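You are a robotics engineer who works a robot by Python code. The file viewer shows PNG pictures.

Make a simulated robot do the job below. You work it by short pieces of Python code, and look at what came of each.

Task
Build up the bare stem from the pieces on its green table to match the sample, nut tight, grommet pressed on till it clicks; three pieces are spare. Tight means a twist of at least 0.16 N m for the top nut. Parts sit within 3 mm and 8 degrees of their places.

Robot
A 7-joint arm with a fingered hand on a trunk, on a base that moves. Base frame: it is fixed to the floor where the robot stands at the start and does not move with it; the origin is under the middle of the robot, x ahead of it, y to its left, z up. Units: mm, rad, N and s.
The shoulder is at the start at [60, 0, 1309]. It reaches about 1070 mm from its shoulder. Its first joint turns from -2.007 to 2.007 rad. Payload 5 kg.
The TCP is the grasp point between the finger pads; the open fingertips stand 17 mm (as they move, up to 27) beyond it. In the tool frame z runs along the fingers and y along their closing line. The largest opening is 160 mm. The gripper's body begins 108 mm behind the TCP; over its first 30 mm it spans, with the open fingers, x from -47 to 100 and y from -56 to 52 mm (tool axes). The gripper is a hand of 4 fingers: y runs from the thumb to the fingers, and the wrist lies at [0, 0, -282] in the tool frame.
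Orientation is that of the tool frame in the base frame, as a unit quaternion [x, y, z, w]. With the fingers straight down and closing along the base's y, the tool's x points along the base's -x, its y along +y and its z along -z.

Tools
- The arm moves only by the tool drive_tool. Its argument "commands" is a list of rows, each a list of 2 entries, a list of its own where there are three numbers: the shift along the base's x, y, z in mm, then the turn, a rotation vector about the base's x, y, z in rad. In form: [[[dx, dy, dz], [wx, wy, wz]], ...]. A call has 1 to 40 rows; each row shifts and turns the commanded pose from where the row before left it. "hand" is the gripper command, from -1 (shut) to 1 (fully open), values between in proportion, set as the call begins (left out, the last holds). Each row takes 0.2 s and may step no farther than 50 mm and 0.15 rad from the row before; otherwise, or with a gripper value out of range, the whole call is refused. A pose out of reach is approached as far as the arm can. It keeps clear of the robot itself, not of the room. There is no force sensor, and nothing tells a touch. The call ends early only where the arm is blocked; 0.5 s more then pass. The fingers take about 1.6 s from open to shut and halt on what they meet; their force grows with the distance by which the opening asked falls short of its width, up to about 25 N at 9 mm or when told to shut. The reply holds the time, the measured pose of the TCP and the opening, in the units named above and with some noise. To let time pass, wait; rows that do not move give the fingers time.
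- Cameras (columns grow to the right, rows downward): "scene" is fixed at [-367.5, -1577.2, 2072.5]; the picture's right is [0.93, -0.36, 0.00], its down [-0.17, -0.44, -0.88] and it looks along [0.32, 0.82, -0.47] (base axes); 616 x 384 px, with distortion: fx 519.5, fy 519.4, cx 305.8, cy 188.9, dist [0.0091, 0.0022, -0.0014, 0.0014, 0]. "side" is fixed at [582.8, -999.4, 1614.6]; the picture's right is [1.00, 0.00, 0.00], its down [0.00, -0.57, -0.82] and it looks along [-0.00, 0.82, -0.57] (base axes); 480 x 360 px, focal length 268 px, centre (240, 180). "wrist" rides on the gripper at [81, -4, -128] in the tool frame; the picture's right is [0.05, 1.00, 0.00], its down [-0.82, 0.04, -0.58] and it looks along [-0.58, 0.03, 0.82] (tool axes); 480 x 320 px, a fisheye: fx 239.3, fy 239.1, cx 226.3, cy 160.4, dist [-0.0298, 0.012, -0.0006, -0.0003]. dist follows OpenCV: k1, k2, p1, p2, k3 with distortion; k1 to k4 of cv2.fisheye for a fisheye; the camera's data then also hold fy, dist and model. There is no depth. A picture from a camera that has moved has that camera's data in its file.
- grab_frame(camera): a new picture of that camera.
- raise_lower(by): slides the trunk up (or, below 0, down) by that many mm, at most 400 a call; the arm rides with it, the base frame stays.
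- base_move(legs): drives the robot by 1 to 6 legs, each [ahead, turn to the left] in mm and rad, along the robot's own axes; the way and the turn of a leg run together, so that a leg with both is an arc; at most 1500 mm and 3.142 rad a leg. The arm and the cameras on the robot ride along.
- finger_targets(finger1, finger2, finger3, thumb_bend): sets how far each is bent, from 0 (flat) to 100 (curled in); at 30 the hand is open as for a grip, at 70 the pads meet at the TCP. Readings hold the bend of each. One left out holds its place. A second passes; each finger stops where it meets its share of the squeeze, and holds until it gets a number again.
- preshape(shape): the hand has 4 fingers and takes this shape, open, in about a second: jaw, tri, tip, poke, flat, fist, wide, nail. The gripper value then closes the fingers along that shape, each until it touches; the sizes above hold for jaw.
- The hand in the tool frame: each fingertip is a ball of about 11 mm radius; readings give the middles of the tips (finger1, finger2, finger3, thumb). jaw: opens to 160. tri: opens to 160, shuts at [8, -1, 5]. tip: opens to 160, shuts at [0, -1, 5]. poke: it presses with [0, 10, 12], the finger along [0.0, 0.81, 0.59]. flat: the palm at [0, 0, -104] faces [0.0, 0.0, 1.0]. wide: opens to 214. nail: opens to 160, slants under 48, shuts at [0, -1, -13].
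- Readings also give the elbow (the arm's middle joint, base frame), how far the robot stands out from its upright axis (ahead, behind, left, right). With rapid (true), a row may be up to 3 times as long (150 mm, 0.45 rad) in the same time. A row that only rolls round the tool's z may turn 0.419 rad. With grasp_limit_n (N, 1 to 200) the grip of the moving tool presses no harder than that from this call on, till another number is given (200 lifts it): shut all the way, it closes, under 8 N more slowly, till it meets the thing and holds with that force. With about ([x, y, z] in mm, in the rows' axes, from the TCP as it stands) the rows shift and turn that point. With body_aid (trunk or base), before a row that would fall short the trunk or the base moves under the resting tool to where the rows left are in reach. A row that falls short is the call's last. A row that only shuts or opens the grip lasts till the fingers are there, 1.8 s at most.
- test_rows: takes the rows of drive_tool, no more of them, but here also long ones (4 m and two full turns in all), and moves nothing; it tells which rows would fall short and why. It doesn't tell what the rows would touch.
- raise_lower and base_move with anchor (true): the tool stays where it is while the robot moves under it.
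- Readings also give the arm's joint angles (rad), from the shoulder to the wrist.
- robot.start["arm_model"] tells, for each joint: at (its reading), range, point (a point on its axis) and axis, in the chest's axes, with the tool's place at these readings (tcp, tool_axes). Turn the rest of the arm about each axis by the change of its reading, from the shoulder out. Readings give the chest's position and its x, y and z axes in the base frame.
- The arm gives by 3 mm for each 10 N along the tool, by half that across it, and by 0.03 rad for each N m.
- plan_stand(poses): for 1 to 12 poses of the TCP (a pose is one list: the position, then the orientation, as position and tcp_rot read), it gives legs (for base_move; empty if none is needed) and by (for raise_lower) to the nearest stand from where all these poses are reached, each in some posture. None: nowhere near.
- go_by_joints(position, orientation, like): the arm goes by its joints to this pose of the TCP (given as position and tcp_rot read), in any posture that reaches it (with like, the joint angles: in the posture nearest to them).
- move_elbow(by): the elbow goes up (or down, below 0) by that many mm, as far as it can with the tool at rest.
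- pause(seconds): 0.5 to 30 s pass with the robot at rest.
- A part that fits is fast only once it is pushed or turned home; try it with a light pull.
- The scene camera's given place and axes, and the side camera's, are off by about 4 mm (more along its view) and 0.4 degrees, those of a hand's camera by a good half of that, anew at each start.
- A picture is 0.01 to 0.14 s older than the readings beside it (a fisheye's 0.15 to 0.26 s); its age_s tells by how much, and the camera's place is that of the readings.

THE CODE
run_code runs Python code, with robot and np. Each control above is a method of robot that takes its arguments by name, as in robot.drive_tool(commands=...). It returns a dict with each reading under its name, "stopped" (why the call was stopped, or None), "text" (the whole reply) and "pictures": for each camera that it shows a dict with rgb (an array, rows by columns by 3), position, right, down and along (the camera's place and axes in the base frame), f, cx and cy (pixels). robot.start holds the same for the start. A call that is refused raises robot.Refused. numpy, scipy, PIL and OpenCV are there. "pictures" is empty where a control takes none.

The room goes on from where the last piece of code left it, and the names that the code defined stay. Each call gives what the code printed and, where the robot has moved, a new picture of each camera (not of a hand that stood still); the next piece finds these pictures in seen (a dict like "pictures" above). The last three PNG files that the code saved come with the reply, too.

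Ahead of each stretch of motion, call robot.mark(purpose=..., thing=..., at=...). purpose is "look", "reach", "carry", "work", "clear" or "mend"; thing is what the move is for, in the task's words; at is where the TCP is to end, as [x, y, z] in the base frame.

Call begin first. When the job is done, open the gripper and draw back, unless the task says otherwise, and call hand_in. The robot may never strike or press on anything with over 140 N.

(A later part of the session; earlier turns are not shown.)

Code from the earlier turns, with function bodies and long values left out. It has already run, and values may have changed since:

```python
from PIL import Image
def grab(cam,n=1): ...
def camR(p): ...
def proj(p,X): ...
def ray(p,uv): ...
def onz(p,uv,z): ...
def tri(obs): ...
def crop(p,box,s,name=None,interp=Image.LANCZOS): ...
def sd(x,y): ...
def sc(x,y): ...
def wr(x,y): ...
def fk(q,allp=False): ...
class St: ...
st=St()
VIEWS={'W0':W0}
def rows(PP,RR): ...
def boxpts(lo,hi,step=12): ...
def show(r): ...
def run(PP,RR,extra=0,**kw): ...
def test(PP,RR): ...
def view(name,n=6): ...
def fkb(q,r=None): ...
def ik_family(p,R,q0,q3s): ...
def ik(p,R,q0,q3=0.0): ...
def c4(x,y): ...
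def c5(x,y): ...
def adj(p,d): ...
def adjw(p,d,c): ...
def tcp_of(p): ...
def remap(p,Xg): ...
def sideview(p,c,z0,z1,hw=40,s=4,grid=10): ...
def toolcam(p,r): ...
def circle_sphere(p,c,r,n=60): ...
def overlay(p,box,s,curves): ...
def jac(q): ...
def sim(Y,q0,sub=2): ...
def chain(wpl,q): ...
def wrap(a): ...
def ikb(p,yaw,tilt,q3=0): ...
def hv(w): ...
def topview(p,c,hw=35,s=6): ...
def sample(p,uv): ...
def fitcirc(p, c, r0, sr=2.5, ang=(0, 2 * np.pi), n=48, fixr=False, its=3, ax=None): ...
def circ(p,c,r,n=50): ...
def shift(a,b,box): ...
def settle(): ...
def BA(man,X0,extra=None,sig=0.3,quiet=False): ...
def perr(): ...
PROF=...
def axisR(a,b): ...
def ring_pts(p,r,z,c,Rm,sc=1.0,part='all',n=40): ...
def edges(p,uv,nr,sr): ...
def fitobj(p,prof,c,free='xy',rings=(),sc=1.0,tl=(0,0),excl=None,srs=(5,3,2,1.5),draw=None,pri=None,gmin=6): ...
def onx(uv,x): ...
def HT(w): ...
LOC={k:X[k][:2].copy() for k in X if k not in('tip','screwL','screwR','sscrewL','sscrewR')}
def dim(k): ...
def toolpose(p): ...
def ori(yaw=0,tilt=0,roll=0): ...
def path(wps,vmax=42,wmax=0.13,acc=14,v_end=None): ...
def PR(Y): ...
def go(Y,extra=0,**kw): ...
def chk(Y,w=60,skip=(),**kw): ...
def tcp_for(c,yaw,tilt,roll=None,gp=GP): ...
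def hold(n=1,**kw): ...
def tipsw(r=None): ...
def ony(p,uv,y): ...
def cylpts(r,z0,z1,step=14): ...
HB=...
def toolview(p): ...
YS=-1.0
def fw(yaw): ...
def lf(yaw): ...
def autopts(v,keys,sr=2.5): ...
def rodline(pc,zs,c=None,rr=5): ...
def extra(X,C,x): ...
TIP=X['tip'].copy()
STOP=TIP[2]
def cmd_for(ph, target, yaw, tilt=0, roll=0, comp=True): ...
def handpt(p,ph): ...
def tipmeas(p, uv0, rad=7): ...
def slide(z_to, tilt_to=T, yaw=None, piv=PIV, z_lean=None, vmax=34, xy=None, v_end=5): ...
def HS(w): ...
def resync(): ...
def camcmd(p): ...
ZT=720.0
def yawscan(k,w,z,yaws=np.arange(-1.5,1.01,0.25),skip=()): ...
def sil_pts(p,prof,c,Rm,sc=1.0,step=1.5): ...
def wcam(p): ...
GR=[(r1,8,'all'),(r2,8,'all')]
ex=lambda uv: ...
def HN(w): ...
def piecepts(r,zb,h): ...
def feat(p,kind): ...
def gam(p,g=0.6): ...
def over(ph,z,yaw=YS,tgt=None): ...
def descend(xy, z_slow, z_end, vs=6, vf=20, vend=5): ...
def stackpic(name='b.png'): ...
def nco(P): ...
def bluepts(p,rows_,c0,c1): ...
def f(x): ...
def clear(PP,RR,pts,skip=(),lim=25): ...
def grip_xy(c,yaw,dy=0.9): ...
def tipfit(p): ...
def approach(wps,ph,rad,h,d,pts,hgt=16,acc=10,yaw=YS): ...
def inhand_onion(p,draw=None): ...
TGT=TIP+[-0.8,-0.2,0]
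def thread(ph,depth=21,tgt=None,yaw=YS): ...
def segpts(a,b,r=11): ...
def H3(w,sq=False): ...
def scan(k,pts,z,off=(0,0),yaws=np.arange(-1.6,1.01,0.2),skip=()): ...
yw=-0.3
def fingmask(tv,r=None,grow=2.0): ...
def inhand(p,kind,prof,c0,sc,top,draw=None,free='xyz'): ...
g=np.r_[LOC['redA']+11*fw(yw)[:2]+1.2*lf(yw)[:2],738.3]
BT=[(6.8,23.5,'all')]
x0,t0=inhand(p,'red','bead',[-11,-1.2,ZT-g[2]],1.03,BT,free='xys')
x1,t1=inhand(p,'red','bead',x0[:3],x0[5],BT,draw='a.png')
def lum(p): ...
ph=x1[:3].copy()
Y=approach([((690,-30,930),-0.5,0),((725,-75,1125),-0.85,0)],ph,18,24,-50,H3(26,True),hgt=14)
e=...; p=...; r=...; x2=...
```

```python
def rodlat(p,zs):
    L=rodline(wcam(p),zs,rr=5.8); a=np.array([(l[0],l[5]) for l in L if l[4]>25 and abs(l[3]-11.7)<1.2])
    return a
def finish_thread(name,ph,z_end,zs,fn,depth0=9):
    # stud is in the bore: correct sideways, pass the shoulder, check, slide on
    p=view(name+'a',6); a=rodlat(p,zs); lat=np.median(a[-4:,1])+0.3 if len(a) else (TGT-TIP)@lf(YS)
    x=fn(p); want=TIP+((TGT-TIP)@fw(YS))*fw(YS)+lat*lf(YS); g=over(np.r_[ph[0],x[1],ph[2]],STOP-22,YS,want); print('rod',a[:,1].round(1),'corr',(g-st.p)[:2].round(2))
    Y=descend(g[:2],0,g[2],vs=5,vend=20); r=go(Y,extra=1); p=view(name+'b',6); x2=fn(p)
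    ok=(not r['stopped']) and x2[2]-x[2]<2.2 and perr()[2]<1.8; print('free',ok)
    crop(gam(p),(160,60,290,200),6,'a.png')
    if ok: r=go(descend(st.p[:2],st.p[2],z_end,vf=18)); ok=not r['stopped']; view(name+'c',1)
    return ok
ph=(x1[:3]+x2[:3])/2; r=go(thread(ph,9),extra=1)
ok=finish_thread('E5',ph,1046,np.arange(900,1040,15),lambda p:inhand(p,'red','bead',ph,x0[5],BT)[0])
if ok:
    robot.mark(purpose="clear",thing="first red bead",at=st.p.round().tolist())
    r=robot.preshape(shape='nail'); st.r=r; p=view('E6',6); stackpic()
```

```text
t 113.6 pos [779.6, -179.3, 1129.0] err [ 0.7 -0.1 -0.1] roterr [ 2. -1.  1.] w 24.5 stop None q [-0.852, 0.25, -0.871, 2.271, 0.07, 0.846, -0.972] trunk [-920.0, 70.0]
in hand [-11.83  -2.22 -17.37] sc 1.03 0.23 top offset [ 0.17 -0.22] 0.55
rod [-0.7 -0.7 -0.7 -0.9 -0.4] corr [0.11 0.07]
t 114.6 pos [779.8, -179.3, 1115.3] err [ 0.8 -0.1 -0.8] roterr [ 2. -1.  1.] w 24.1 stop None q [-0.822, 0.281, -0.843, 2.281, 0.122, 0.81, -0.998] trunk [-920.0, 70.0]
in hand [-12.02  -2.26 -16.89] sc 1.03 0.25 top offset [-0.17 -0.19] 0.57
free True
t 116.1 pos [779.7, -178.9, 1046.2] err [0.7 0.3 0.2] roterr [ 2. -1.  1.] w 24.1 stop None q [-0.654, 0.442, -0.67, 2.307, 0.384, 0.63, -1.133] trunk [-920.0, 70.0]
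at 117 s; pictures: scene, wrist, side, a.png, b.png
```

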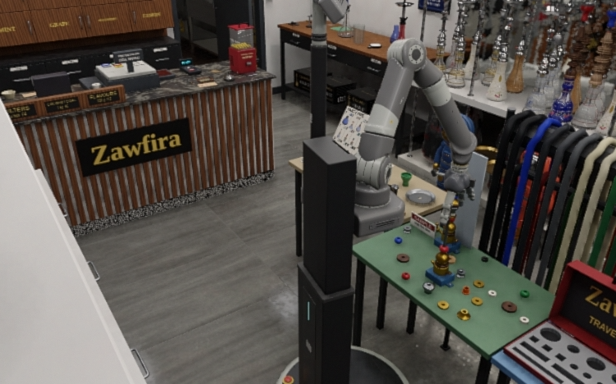

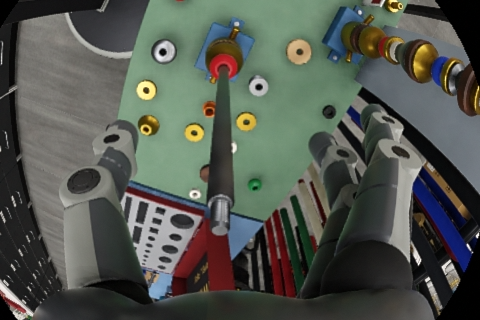

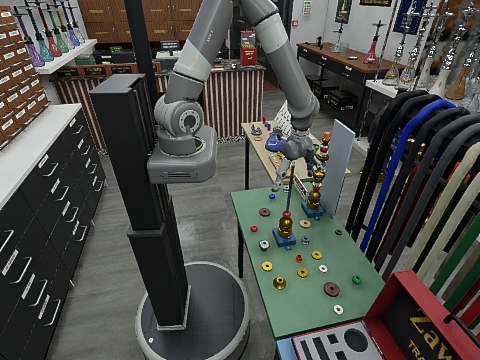

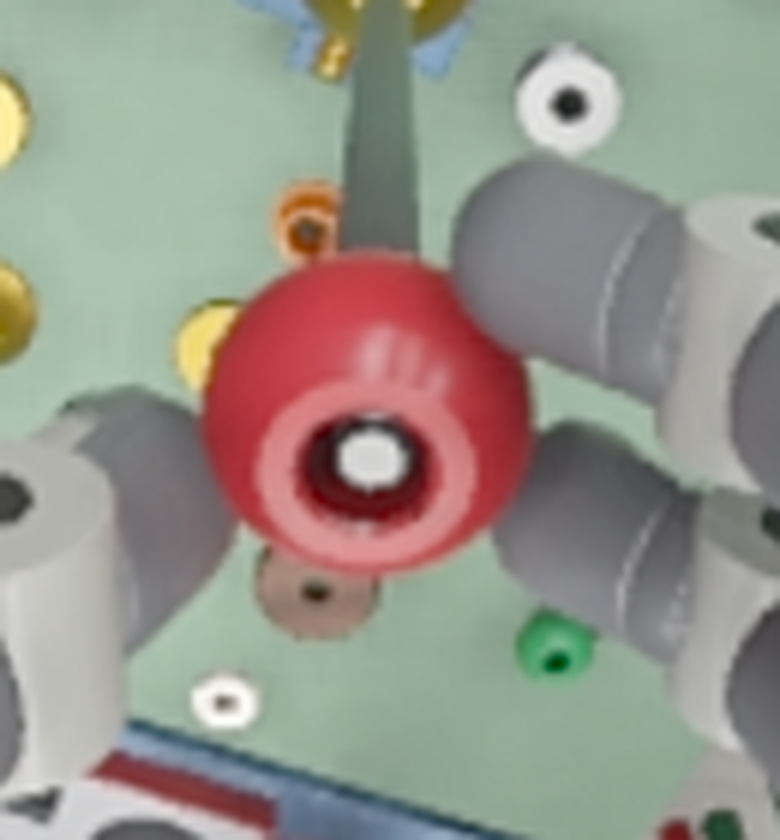

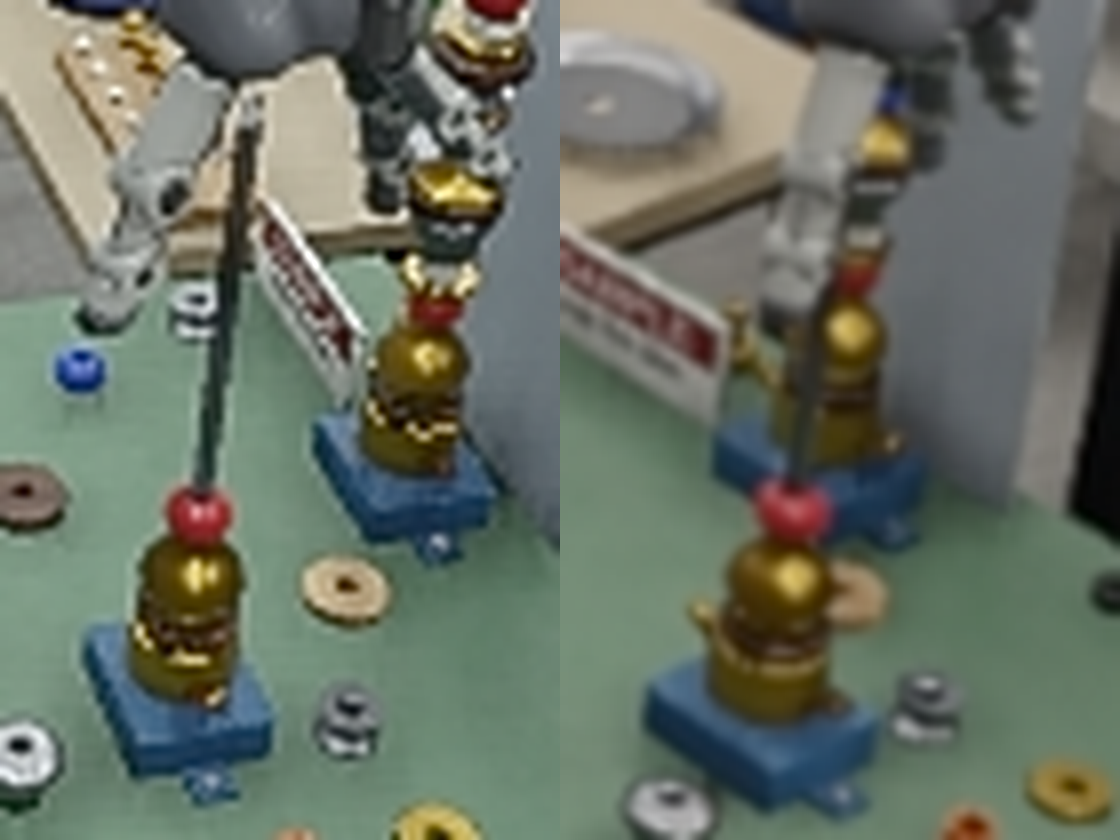

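```python
st.stack=878.
def HNs(w):
    return np.vstack([HN(w)]+[segpts([x,112,-12],[x,123,-13],10) for x in(30,-30)])
ys=np.arange(-2.6,1.01,0.15)
for k in('goldA','goldB','goldC'): scan(k,HNs(48),718,(0,1.3),ys)
for k in('whiteA','whiteB'): scan(k,HNs(44),718,(0,1.3),ys); scan(k,HT(46),738,(0,0.9),ys)
```

```text
goldA -2.6:0spoolB -2.5:2spoolB -2.3:10spoolB -2.2:17green -2.0:20green -1.9:15gromme -1.7:7gromme -1.6:0gromme -1.4:0gromme -1.3:0gromme -1.1:0gromme -1.0:6gromme -0.8:14gromme -0.7:22whiteA -0.5:15whiteA -0.4:8whiteA -0.2:0whiteA -0.1:0whiteA 0.1:0whiteA 0.2:0spoolB 0.4:0spoolB 0.5:0stack 0.7:0stack 0.8:0stack 1.0:0stack
goldB -2.6:0brownC -2.5:0brownC -2.3:0brownC -2.2:0brownC -2.0:0brownC -1.9:0brownC -1.7:0brownC -1.6:3whiteA -1.4:1whiteA -1.3:2goldA -1.1:0goldA -1.0:0goldA -0.8:0goldA -0.7:0goldA -0.5:0goldA -0.4:0goldA -0.2:0gromme -0.1:0hub 0.1:0hub 0.2:0gromme 0.4:0hub 0.5:0hub 0.7:3hub 0.8:7goldC 1.0:0goldC
goldC -2.6:0gbell -2.5:0gbell -2.3:0gbell -2.2:0goldB -2.0:0goldB -1.9:0goldB -1.7:0goldB -1.6:0goldB -1.4:0goldB -1.3:2gromme -1.1:0hub -1.0:0hub -0.8:0hub -0.7:0hub -0.5:0hub -0.4:0hub -0.2:0hub -0.1:0cbell 0.1:0cbell 0.2:0cbell 0.4:0cbell 0.5:0cbell 0.7:0gbell 0.8:0gbell 1.0:5gbell
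whiteA -2.6:0brownC -2.5:0green -2.3:0green -2.2:0green -2.0:2green -1.9:0green -1.7:0green -1.6:0green -1.4:2goldB -1.3:3goldB -1.1:5goldB -1.0:11goldB -0.8:20goldB -0.7:20goldA -0.5:12goldA -0.4:5goldA -0.2:1brownC -0.1:0brownC 0.1:0brownC 0.2:0brownC 0.4:0brownC 0.5:0spoolB 0.7:0gromme 0.8:0gromme 1.0:4gromme
whiteA -2.6:13goldA -2.5:3green -2.3:0green -2.2:0green -2.0:5green -1.9:0green -1.7:0green -1.6:3green -1.4:20goldB -1.3:21goldB -1.1:23goldB -1.0:25goldB -0.8:26goldA -0.7:21goldA -0.5:16goldA -0.4:11goldA -0.2:7goldA -0.1:5goldA 0.1:3spoolB 0.2:5goldA 0.4:4spoolB 0.5:3spoolB 0.7:8gromme 0.8:7gromme 1.0:12gromme
whiteB -2.6:4brownC -2.5:11brownC -2.3:18brownC -2.2:25brownC -2.0:31brownC -1.9:36brownC -1.7:41brownC -1.6:46brownC -1.4:38green -1.3:20green -1.1:5green -1.0:0green -0.8:7green -0.7:7green -0.5:0green -0.4:0brownC -0.2:0brownC -0.1:0brownC 0.1:0brownC 0.2:0brownC 0.4:0brownC 0.5:5brownC 0.7:13brownC 0.8:20brownC 1.0:27brownC
whiteB -2.6:13brownC -2.5:18brownC -2.3:23brownC -2.2:27brownC -2.0:32brownC -1.9:37brownC -1.7:42brownC -1.6:47brownC -1.4:39green -1.3:21green -1.1:6green -1.0:1green -0.8:7green -0.7:7green -0.5:1green -0.4:5brownC -0.2:3brownC -0.1:1brownC 0.1:2brownC 0.2:3brownC 0.4:6brownC 0.5:11brownC 0.7:17brownC 0.8:22brownC 1.0:27brownC
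at 117 s; pictures: none, as the robot has not moved
```

```python
yw=-0.68; e=np.r_[LOC['goldA']+1.3*lf(yw)[:2],752]
Y=path([(st.p+62*fw(YS)+[0,0,3],YS,0),((880,-278,1010),-0.85,0),((898,-268,880),yw,0),(e,yw,0)],vmax=44)
print(clear(*PR(Y),np.vstack([HNs(48),HT(160)]),lim=40))
if test(*PR(Y)):
    robot.mark(purpose="reach",thing="second brass disc",at=np.r_[e[:2],718].round().tolist())
    r=go(Y,extra=2,hand=hv(48)); p=view('F1',8); pc=wcam(p); print(r['fingertips'])
    xg,e_,n=fitobj(feat(pc,'gold'),PROF['gold'],[*LOC['goldA'],ZT],'xys',srs=(8,5,3,2),excl=fingmask(toolview(p)),draw='a.png'); print(xg,e_,LOC['goldA'],fitobj(pc,None,xg[:3],'xy',GR)[0])
```

```text
{'stem': 20, 'stack': 25, 'table': 15, 'goldA': 29, 'goldB': 9, 'whiteA': 39, 'grommet': 29}
13 rows: every row is in reach
t 120.2 pos [895.9, -265.3, 750.8] err [-0.1 -1.1 -1.2] roterr [-1. -2. -8.] w 48.4 stop None q [-0.042, 1.236, -0.216, 1.691, 0.674, 0.346, -1.693] trunk [-920.0, 70.0]
[[30.6, 125.3, -15.1], [0.6, 33.7, -12.5], [-30.1, 121.8, -11.7], [0.2, -35.7, -14.6]]
[ 895.72 -265.76  720.      0.      0.      1.03] 0.14 [ 895.15 -265.24] [ 895.41 -265.37  720.      0.      0.      1.  ]
at 120 s; pictures: scene, wrist, side, a.png
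```

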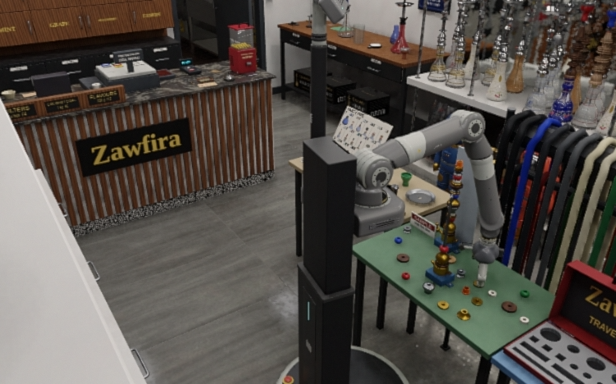

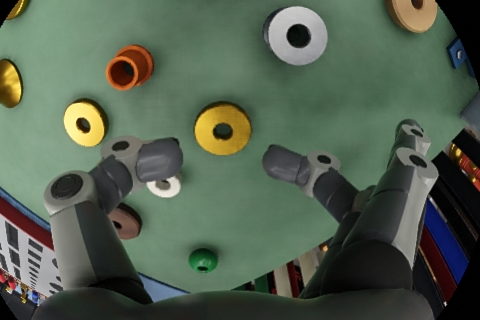

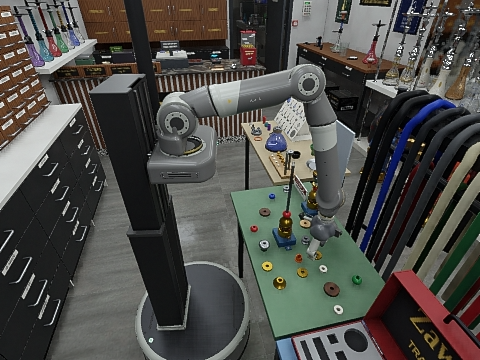

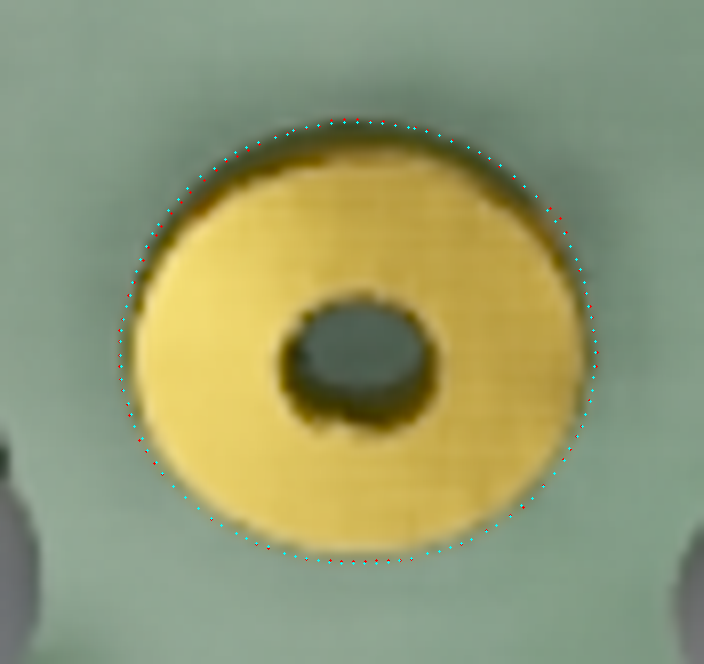

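```python
def pick_gold(k,c,yw,name,thing):
    g=np.r_[np.array(c)+1.2*lf(yw)[:2],716.8]
    r=go(path([(np.r_[g[:2],735],yw,0,0),(g,yw,0,0)],acc=14,v_end=4)); 
    p=view(name+'a',3); tv=toolview(p); x0=fitobj(feat(tv,'gold'),PROF['gold'],[0,-1,2],'xyz',sc=1.03,excl=fingmask(tv))[0]; print('at table',x0[:3])
    if abs(x0[1]+1.2)>2.5 or abs(x0[0])>3 or x0[2]<-1.5: print('not as expected'); return None
    r=hold(1,hand=-1,grasp_limit_n=5); print(r['fingertips'])
    robot.mark(purpose="carry",thing=thing,at=[773,-171,1045])
    r=go(np.array([np.r_[st.p+[0,0,z],yw,0,0] for z in (0,5,13,21,29,37)]),extra=1); print(r['fingertips']); p=view(name+'b',6); tv=toolview(p)
    x1,e,n=fitobj(feat(tv,'gold'),PROF['gold'],[0,-1,-2],'xyz',sc=1.03,excl=fingmask(tv),draw='a.png'); print('in hand',x1[:3],e,fitobj(tv,None,x1[:3],'xyzab',GR,excl=fingmask(tv))[0]); LOC.pop(k,None); return x1
x1=pick_gold('goldA',[895.5,-265.5],yw,'F2','second brass disc')
```

```text
t 121.7 pos [897.0, -264.2, 717.7] err [0.7 0.4 0.9] roterr [ 0.  0. -8.] w 48.4 stop None q [-0.024, 1.316, -0.195, 1.623, 0.675, 0.323, -1.682] trunk [-920.0, 70.0]
at table [ 1.08 -1.35  1.08]
t 122.4 pos [896.8, -265.3, 718.8] err [ 0.5 -0.7  2. ] roterr [-1. -2. -8.] w 39.1 stop None q [-0.023, 1.316, -0.194, 1.623, 0.675, 0.321, -1.684] trunk [-920.0, 70.0]
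[[30.6, 125.3, -15.1], [0.6, 29.6, -11.8], [-29.8, 121.9, -10.6], [0.0, -31.0, -14.4]]
t 124.1 pos [897.0, -263.7, 751.8] err [ 0.7  0.9 -2. ] roterr [ 1. -3. -7.] w 32.9 stop None q [-0.037, 1.232, -0.209, 1.691, 0.651, 0.342, -1.674] trunk [-920.0, 70.0]
[[29.9, 101.4, 0.4], [-0.2, 27.1, -11.8], [-30.0, 103.2, 0.1], [-0.1, -30.3, -14.2]]
in hand [ 0.47 -1.07 -5.05] 0.22 [-0.14 -0.93 -4.8  -0.03 -0.    1.  ]
at 124 s; pictures: scene, wrist, side, a.png
```

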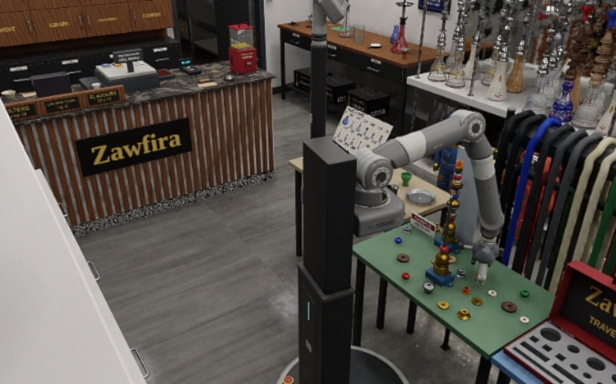

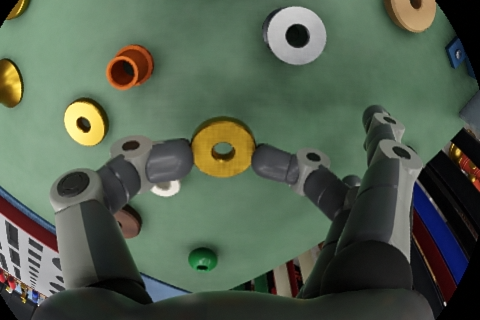

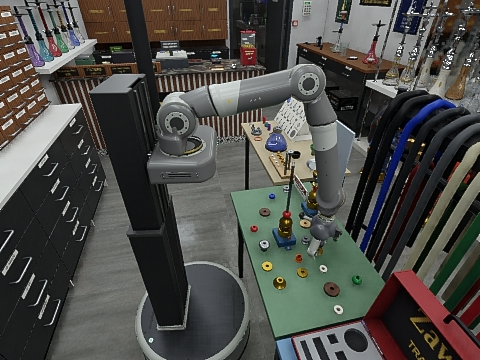

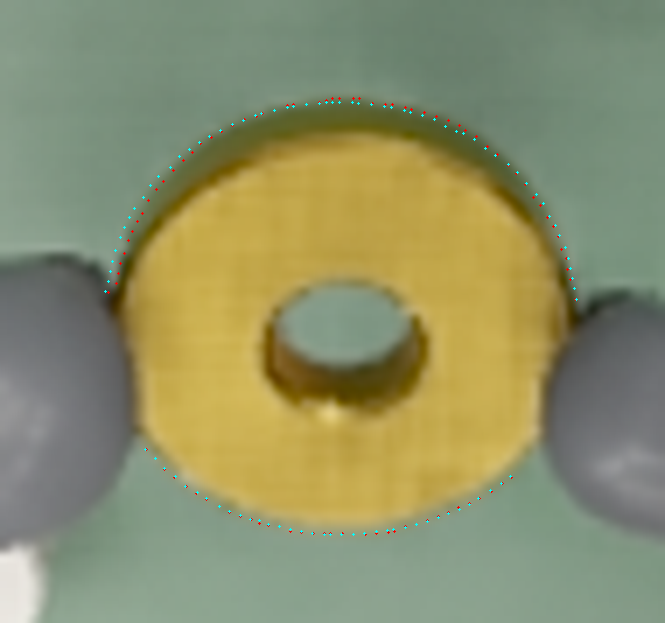

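```python
def goldfit(p,c0=(0,-1,-4.5),draw=None):
    tv=toolview(p); fm=fingmask(tv,p['read']); a=fitobj(feat(tv,'gold'),PROF['gold'],c0,'xyz',sc=1.03,excl=fm,draw=draw)[0]; b=fitobj(tv,None,a[:3],'xy',GR,excl=fm)[0]
    print('gold',a[:3],b[:2]); return a[:3]
def place(name,ph,fn,z_end,tol=1.5,yaw=YS):
    r=go(thread(ph,21,yaw=yaw),extra=1); p=view(name+'b',6); x2=fn(p)
    ok=(not r['stopped']) and x2[2]-ph[2]<2.5 and perr()[2]<1.9; print('free',ok)
    crop(gam(p),(160,60,290,200),6,'a.png')
    if ok and z_end<st.p[2]-0.5: r=go(descend(st.p[:2],st.p[2],z_end,vf=18)); ok=not r['stopped']; view(name+'c',1)
    return ok
ph=x1[:3].copy()
Y=approach([((898,-268,900),-0.72,0),((850,-245,1120),-0.93,0)],ph,21,8,24,HN(33),acc=9)
if test(*PR(Y)):
    r=go(Y,extra=2); p=view('F3',8); x2=goldfit(p); tm,e=tipfit(p); print('tip',tm-TIP,e,r['grip_width'])
    Image.fromarray(overlay(gam(p),(160,60,290,200),6,[(circ(wcam(p),TIP,3),(255,0,0)),(circ(wcam(p),tm,3),(0,255,255))])).save('c.png')
    if np.linalg.norm(x2-ph)<1.8 and np.linalg.norm(tm-TGT)<1.5:
        ph=np.r_[0.2,x2[1],-4.6]
        if place('F3',ph,goldfit,1044):
            robot.mark(purpose="clear",thing="second brass disc",at=st.p.round().tolist())
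            r=robot.preshape(shape='tip'); st.r=r; p=view('F4',6); stackpic()
```

```text
{'stem': 16, 'stack': 26, 'whiteA': 38, 'grommet': 35}
16 rows: every row is in reach
t 127.8 pos [784.8, -189.2, 1139.7] err [-0.5  1.1 -0.6] roterr [ 0.  0. -2.] w 33.2 stop None q [-0.798, 0.23, -0.84, 2.244, 0.016, 0.885, -0.972] trunk [-920.0, 70.0]
gold [ 0.25 -1.09 -4.23] [-0.2  -1.29]
tip [-0.01  0.21  0.  ] 0.18 33.2
t 129.7 pos [773.0, -169.9, 1101.8] err [ 1.3  0.6 -1.1] roterr [-1.  3. -2.] w 33.2 stop None q [-0.782, 0.29, -0.77, 2.3, 0.131, 0.766, -0.96] trunk [-920.0, 70.0]
gold [-1.26 -1.29 -1.38] [-2.05 -1.32]
free False
at 130 s; pictures: scene, wrist, side, c.png, a.png
```

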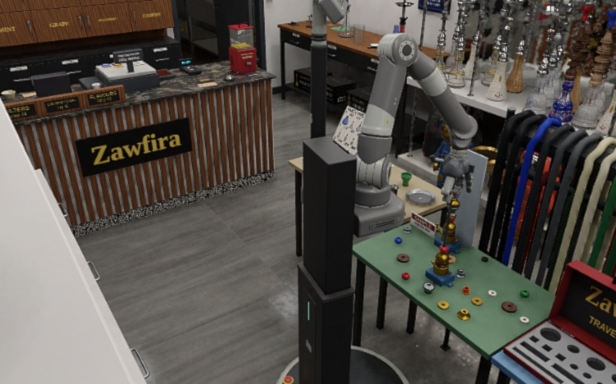

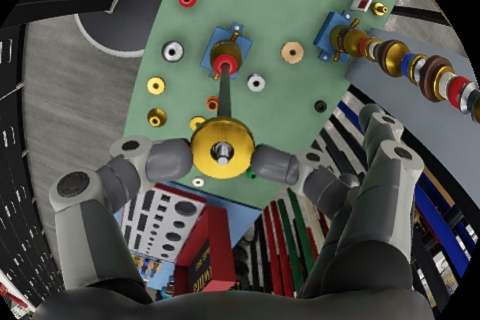

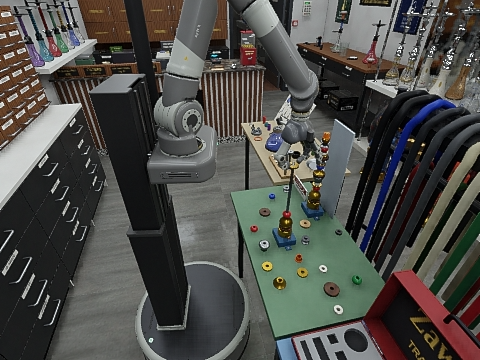

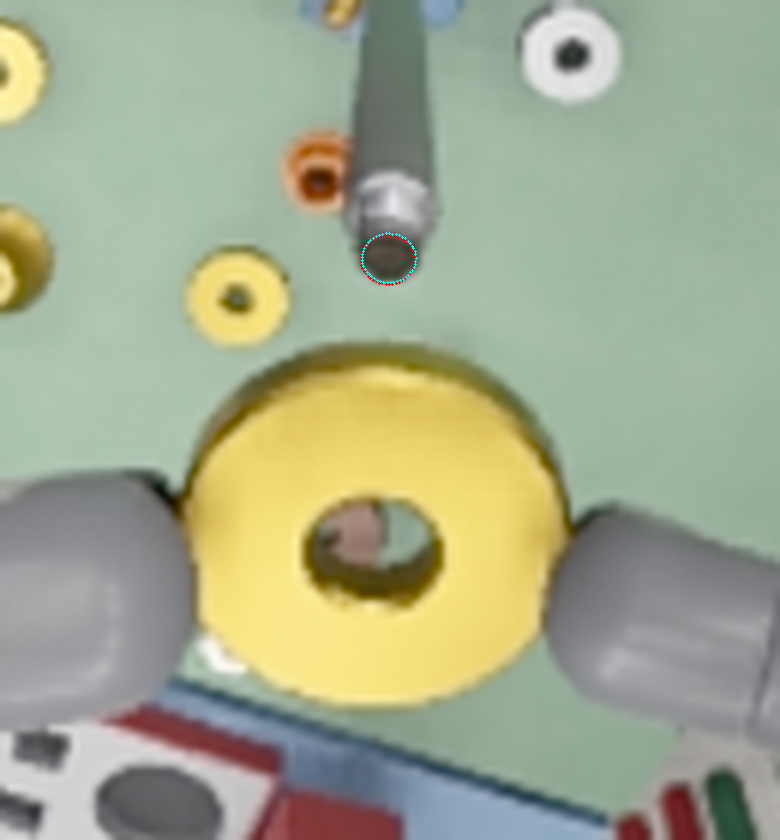

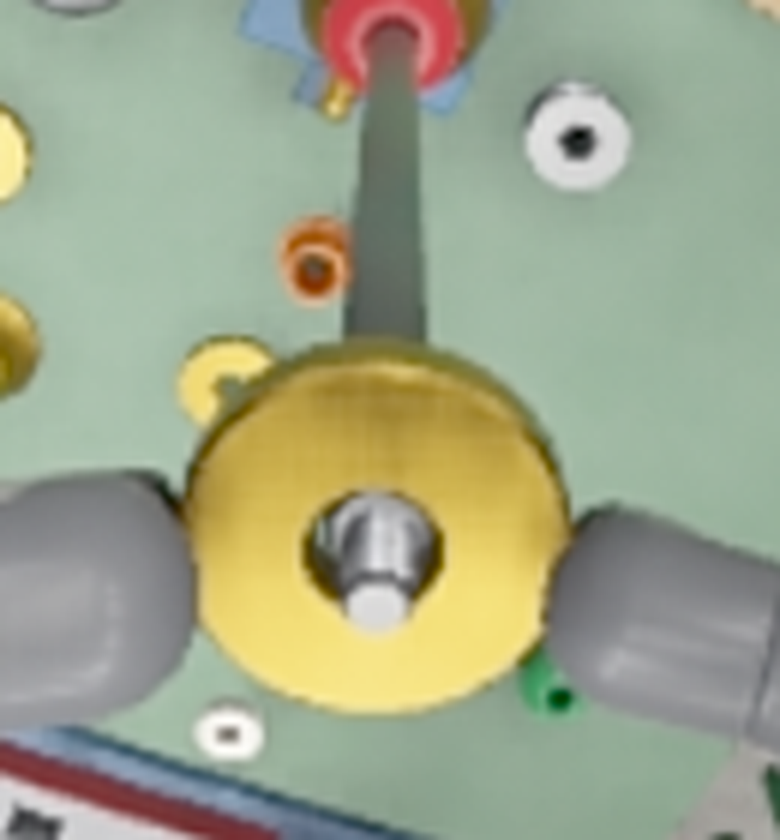

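```python
r=go(descend(st.p[:2],st.p[2]-3,1044,vf=18)); p=view('F3c',1); crop(gam(p),(140,40,310,260),4,'a.png')
if not r['stopped']:
    robot.mark(purpose="clear",thing="second brass disc",at=st.p.round().tolist())
    r=robot.preshape(shape='tip'); st.r=r; p=view('F4',6); stackpic()
```

```text
t 131.1 pos [771.6, -171.7, 1043.7] err [-0.1 -1.2 -0.3] roterr [-2.  1. -3.] w 33.5 stop None q [-0.667, 0.435, -0.653, 2.325, 0.379, 0.611, -1.093] trunk [-920.0, 70.0]
at 132 s; pictures: scene, wrist, side, a.png, b.png
```

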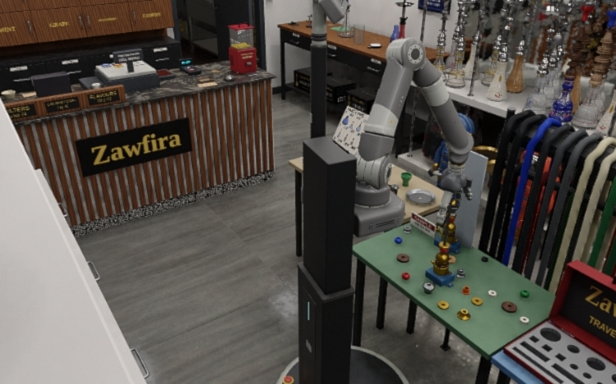

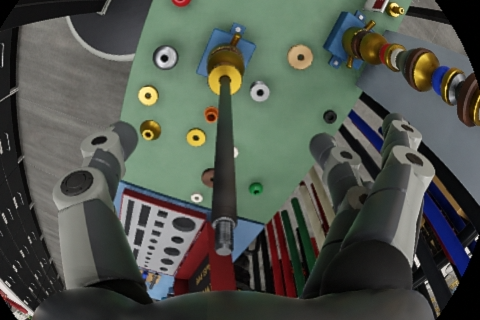

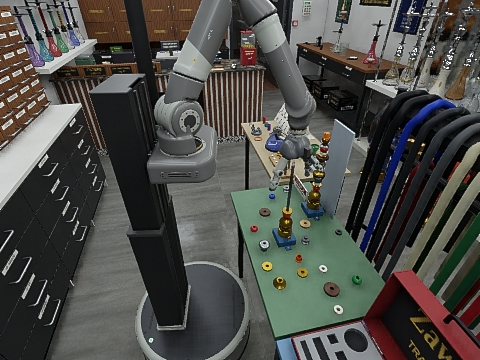

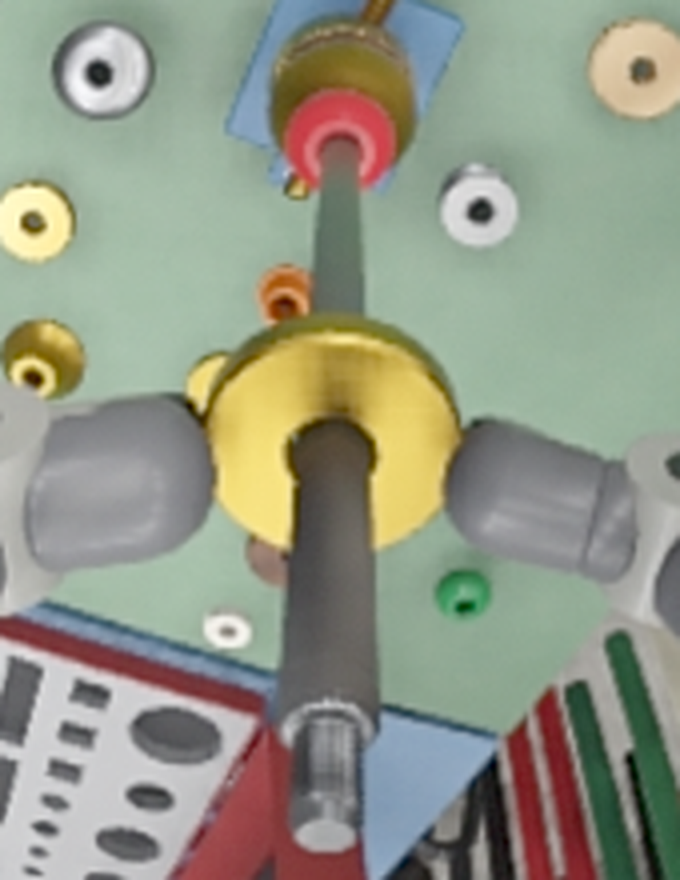

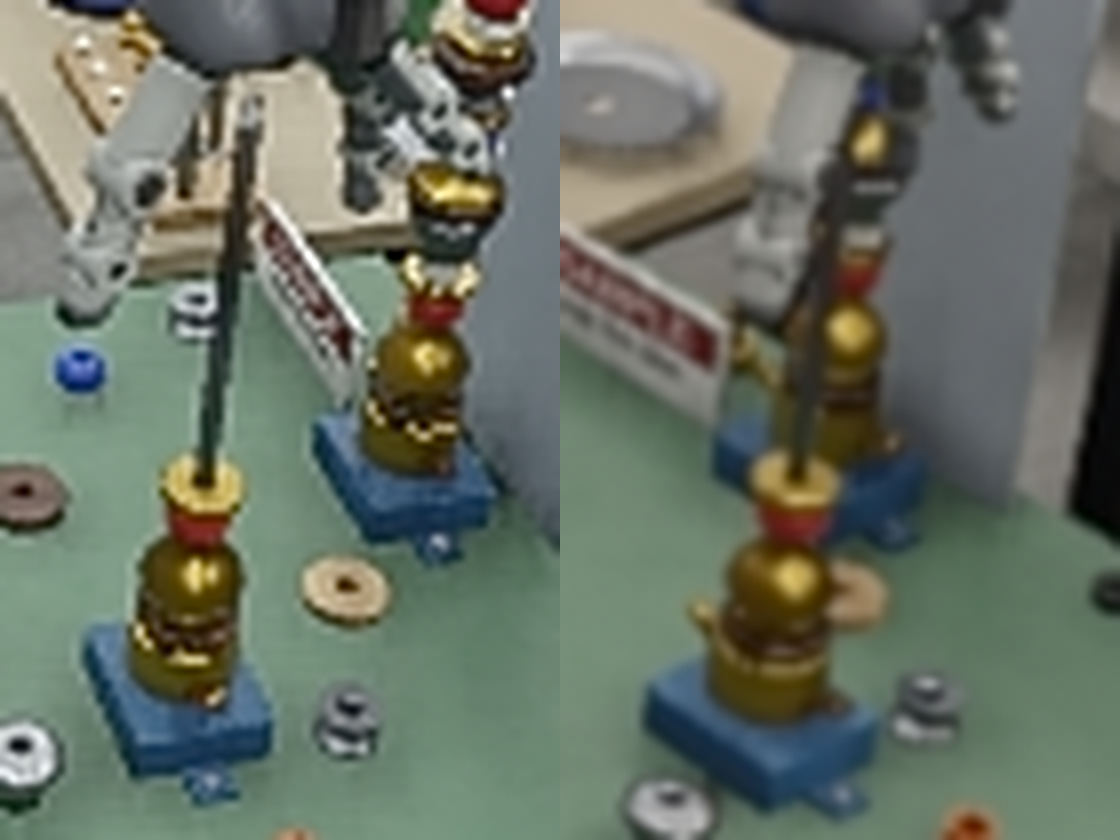

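```python
st.stack=886.
yw=-0.9; e=np.r_[LOC['whiteA']+0.9*lf(yw)[:2],772]
Y=path([(st.p+62*fw(YS)+[0,0,3],YS,0),((875,-305,1000),-0.95,0),(e+[0,0,80],yw,0),(e,yw,0)],vmax=46)
print(clear(*PR(Y),np.vstack([HT(46),HT(160)]),lim=40))
if test(*PR(Y)):
    robot.mark(purpose="reach",thing="first white ring",at=np.r_[e[:2],738].round().tolist())
    r=go(Y,extra=2,hand=hv(46)); p=view('G1',8); pc=wcam(p); print(r['fingertips'])
    xw,e_,n=fitobj(feat(pc,'nogreen'),PROF['white'],[*LOC['whiteA'],ZT],'xys',srs=(8,5,3,2),excl=fingmask(toolview(p)),draw='a.png'); print(xw,e_,LOC['whiteA'])
    print(fitcirc(lum(pc),xw[:3]+[0,0,12],14.5,sr=2),fitcirc(lum(pc),xw[:3]+[0,0,12],7.3,sr=2))
```

```text
{'stem': 18, 'table': 35, 'goldB': 36, 'whiteA': 29}
13 rows: every row is in reach
t 135.5 pos [904.8, -335.5, 771.0] err [ 0.3 -0.3 -1. ] roterr [-4. -5. -7.] w 44.9 stop None q [0.045, 1.215, -0.276, 1.662, 0.663, 0.429, -1.609] trunk [-920.0, 70.0]
[[29.7, 124.8, -14.7], [-0.4, 33.0, 6.6], [-30.2, 115.5, -7.2], [0.0, -35.6, 3.8]]
[ 904.1  -334.79  720.      0.      0.      1.  ] 0.13 [ 903.83 -335.78]
(array([ 903.58, -334.45,  732.  ]), np.float64(14.814044784798494), 0.43849506979938635) (array([ 903.62, -334.61,  732.  ]), np.float64(6.605400032670078), 0.4429615530502207)
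at 136 s; pictures: scene, wrist, side, a.png
```

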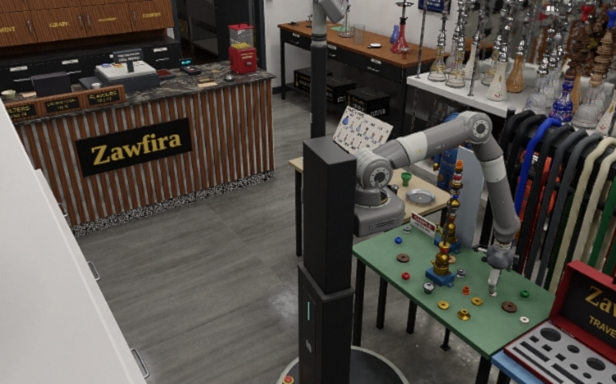

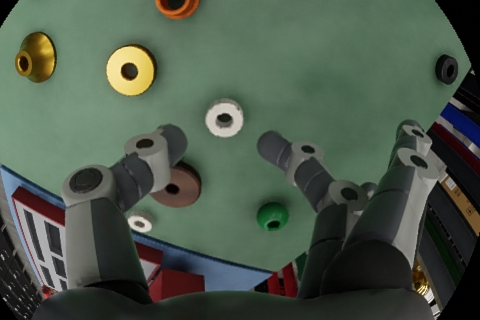

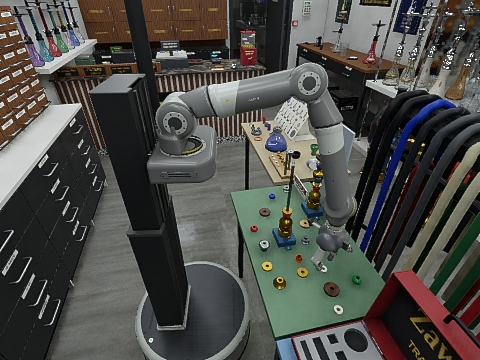

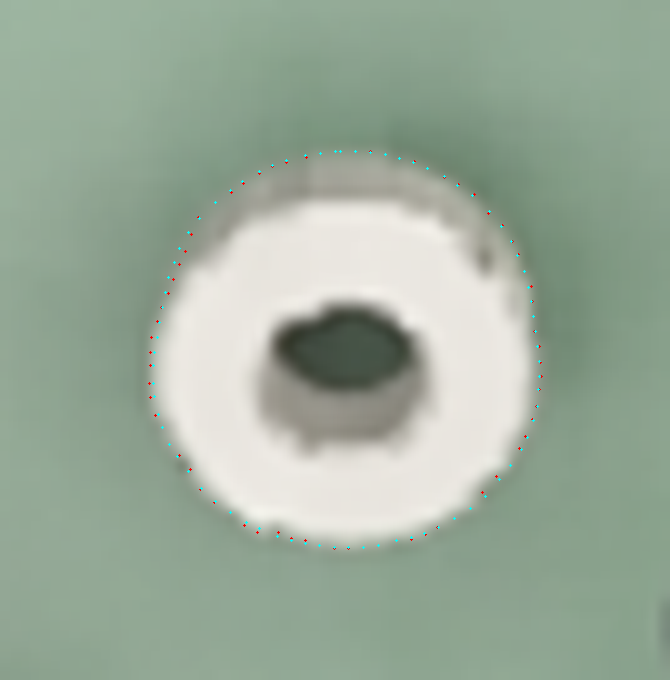

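```python
WR=[(14.8,12,'all'),(6.6,12,'all')]
def whitefit(p,c0=(0,-1,-18),draw=None):
    tv=toolview(p); fm=fingmask(tv,p['read']); a,e,n=fitobj(lum(tv),None,c0,'xyz',WR,excl=fm,draw=draw); b=fitobj(lum(tv),None,a[:3],'xyzab',WR,excl=fm)[0]; c=fitobj(lum(tv),None,c0,'xy',WR,excl=fm)[0]
    print('white',a[:3],e,b,'at fixed z',c[:2]); return a[:3]
def pick_tip(k,c,yw,z,fn,name,thing,off=(0,1.2),lim=7,wait=1):
    g=np.r_[np.array(c)+off[0]*fw(yw)[:2]+off[1]*lf(yw)[:2],z]
    r=go(path([(np.r_[g[:2],z+16],yw,0,0),(g,yw,0,0)],acc=14,v_end=6),extra=1)
    p=view(name+'a',4); x0=fn(p,(-off[0],-off[1],ZT-z))
    if abs(x0[1]+off[1])>3 or abs(x0[0]+off[0])>3: print('not as expected'); crop(gam(p),(110,60,350,240),4,'a.png'); return None
    r=hold(1,hand=-1,grasp_limit_n=lim); print(r['fingertips'])
    if wait: r=hold(wait); print(r['fingertips'])
    robot.mark(purpose="carry",thing=thing,at=[773,-171,1045])
    r=go(path([(st.p+[0,0,40],yw,0)],acc=8),extra=1); print(r['fingertips']); p=view(name+'b',6)
    x1=fn(p,(-off[0],-off[1],ZT-z),'a.png'); LOC.pop(k,None); return x1
x1=pick_tip('whiteA',[903.8,-334.6],yw,738.0,whitefit,'G2','first white ring')
```

```text
t 136.6 pos [906.1, -334.3, 739.4] err [ 1.4 -0.4  1.4] roterr [-4. -5. -7.] w 45.8 stop None q [0.065, 1.293, -0.251, 1.599, 0.672, 0.4, -1.597] trunk [-920.0, 70.0]
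white [ -0.5   -0.73 -19.82] 0.25 [ -0.48  -0.73 -19.85   0.    -0.     1.  ] at fixed z [-1.59 -0.78]
t 137.3 pos [905.8, -334.1, 739.5] err [ 1.1 -0.2  1.5] roterr [-4. -5. -7.] w 33.7 stop None q [0.061, 1.293, -0.255, 1.599, 0.67, 0.403, -1.595] trunk [-920.0, 70.0]
[[29.7, 124.8, -14.7], [-0.7, 25.9, 5.6], [-30.3, 124.3, -14.7], [0.6, -30.5, 4.0]]
t 138.0 pos [904.4, -335.4, 738.6] err [-0.3 -1.5  0.6] roterr [-1. -2. -7.] w 25.6 stop None q [0.068, 1.292, -0.251, 1.6, 0.668, 0.405, -1.6] trunk [-920.0, 70.0]
[[29.7, 123.4, -13.7], [-0.3, 21.2, 6.2], [-30.2, 121.9, -13.1], [-0.1, -27.4, 4.4]]
t 139.6 pos [905.0, -333.1, 778.0] err [0.3 0.8 0. ] roterr [ 3. -4. -7.] w 25.0 stop None q [0.054, 1.199, -0.265, 1.67, 0.639, 0.431, -1.593] trunk [-920.0, 70.0]
[[30.1, 97.5, 3.7], [-0.3, 21.2, 6.2], [-30.7, 97.5, 2.9], [0.1, -26.1, 3.4]]
white [ -0.46  -2.48 -17.49] 0.29 [  0.28  -1.91 -18.49   0.04  -0.02   1.  ] at fixed z [-0.16 -2.47]
at 140 s; pictures: scene, wrist, side, a.png
```

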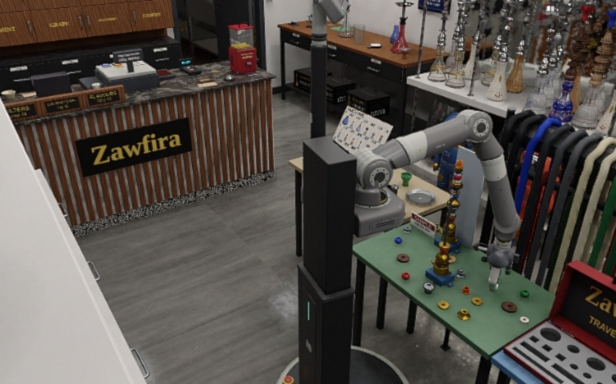

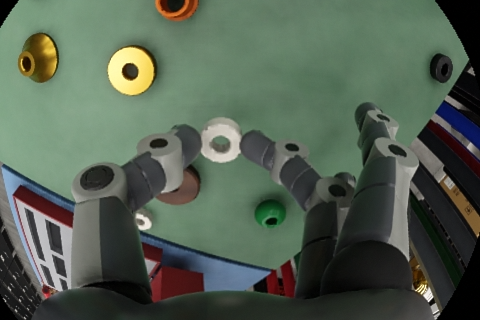

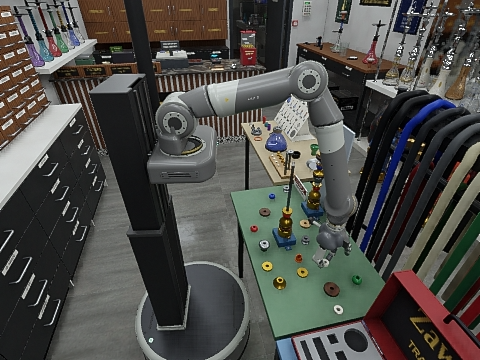

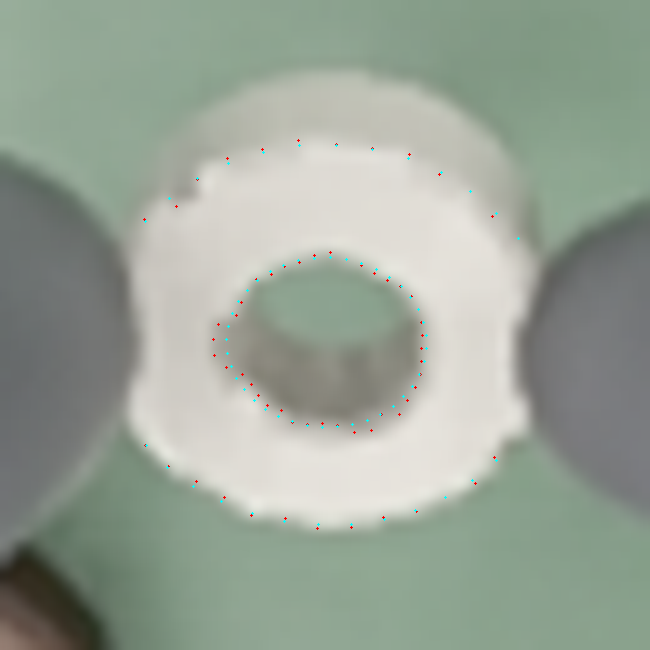

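```python
def place(name,ph,fn,z_end,yaw=YS):
    r=go(thread(ph,21,yaw=yaw),extra=1); p=view(name+'b',6); x2=fn(p,ph)
    ok=(not r['stopped']) and x2[2]-ph[2]<4 and perr()[2]<1.9; print('free',ok)
    crop(gam(p),(160,60,290,200),6,'a.png')
    if ok and z_end<st.p[2]-0.5: r=go(descend(st.p[:2],st.p[2],z_end,vf=18)); ok=not r['stopped']; view(name+'c',1)
    return ok
def carry(name,wps,ph,rad,h,d,pts,fn,acc=10,hgt=16):
    Y=approach(wps,ph,rad,h,d,pts,acc=acc,hgt=hgt)
    if not test(*PR(Y)): return None
    r=go(Y,extra=2); p=view(name,8); x2=fn(p,ph); tm,e=tipfit(p); print('tip',tm-TIP,e)
    Image.fromarray(overlay(gam(p),(160,60,290,200),6,[(circ(wcam(p),TIP,3),(255,0,0)),(circ(wcam(p),tm,3),(0,255,255))])).save('c.png')
    if r['stopped'] or np.linalg.norm(x2[:2]-ph[:2])>1.6 or abs(x2[2]-ph[2])>2.6 or np.linalg.norm(tm-TGT)>1.6: print('CHECK'); return None
    return np.r_[(ph[0]+x2[0])/2,x2[1],(ph[2]+x2[2])/2]
def release(thing,shape=None,w=None,name=None):
    robot.mark(purpose="clear",thing=thing,at=st.p.round().tolist())
    if shape: r=robot.preshape(shape=shape); st.r=r; show(r)
    else: r=hold(1,hand=hv(w))
    if name: view(name,6)
    stackpic()
ph=np.array([-0.3,-2.3,-18.])
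ph=carry('G3',[((900,-325,900),-0.92,0),((845,-262,1130),-0.98,0)],ph,15.3,12,22,HS(26),whitefit)
if ph is not None and place('G3',ph,whitefit,1044): release('first white ring','tri',name='G4')
```

```text
{'stem': 16}
15 rows: every row is in reach
t 143.2 pos [786.3, -188.0, 1153.5] err [0.7 0.6 0.2] roterr [ 5.  2. -3.] w 24.7 stop None q [-0.766, 0.188, -0.799, 2.234, -0.042, 0.915, -0.934] trunk [-920.0, 70.0]
white [  0.06  -2.15 -18.38] 0.26 [  2.77  -1.53 -21.47   0.06  -0.06   1.  ] at fixed z [-0.17 -2.14]
tip [-0.14  0.45  0.  ] 0.33
t 145.1 pos [772.7, -170.0, 1116.3] err [-0.   0.2 -0.2] roterr [ 5.  2. -2.] w 22.8 stop None q [-0.759, 0.244, -0.744, 2.293, 0.065, 0.796, -0.915] trunk [-920.0, 70.0]
white [  1.23  -1.74 -20.9 ] 0.17 [  1.79  -1.77 -21.62  -0.    -0.01   1.  ] at fixed z [-0.51 -1.9 ]
free True
t 146.8 pos [773.8, -170.4, 1044.0] err [ 1.1 -0.2  0. ] roterr [ 1. -7. -3.] w 19.7 stop None q [-0.611, 0.415, -0.588, 2.325, 0.332, 0.588, -1.04] trunk [-920.0, 70.0]
t 147.7 pos [772.6, -170.3, 1045.0] err [-0.1 -0.1  1. ] roterr [ 3. -6. -3.] w 158.9 stop None q [-0.609, 0.415, -0.588, 2.327, 0.333, 0.586, -1.04] trunk [-920.0, 70.0]
at 148 s; pictures: scene, wrist, side, c.png, a.png, b.png
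```

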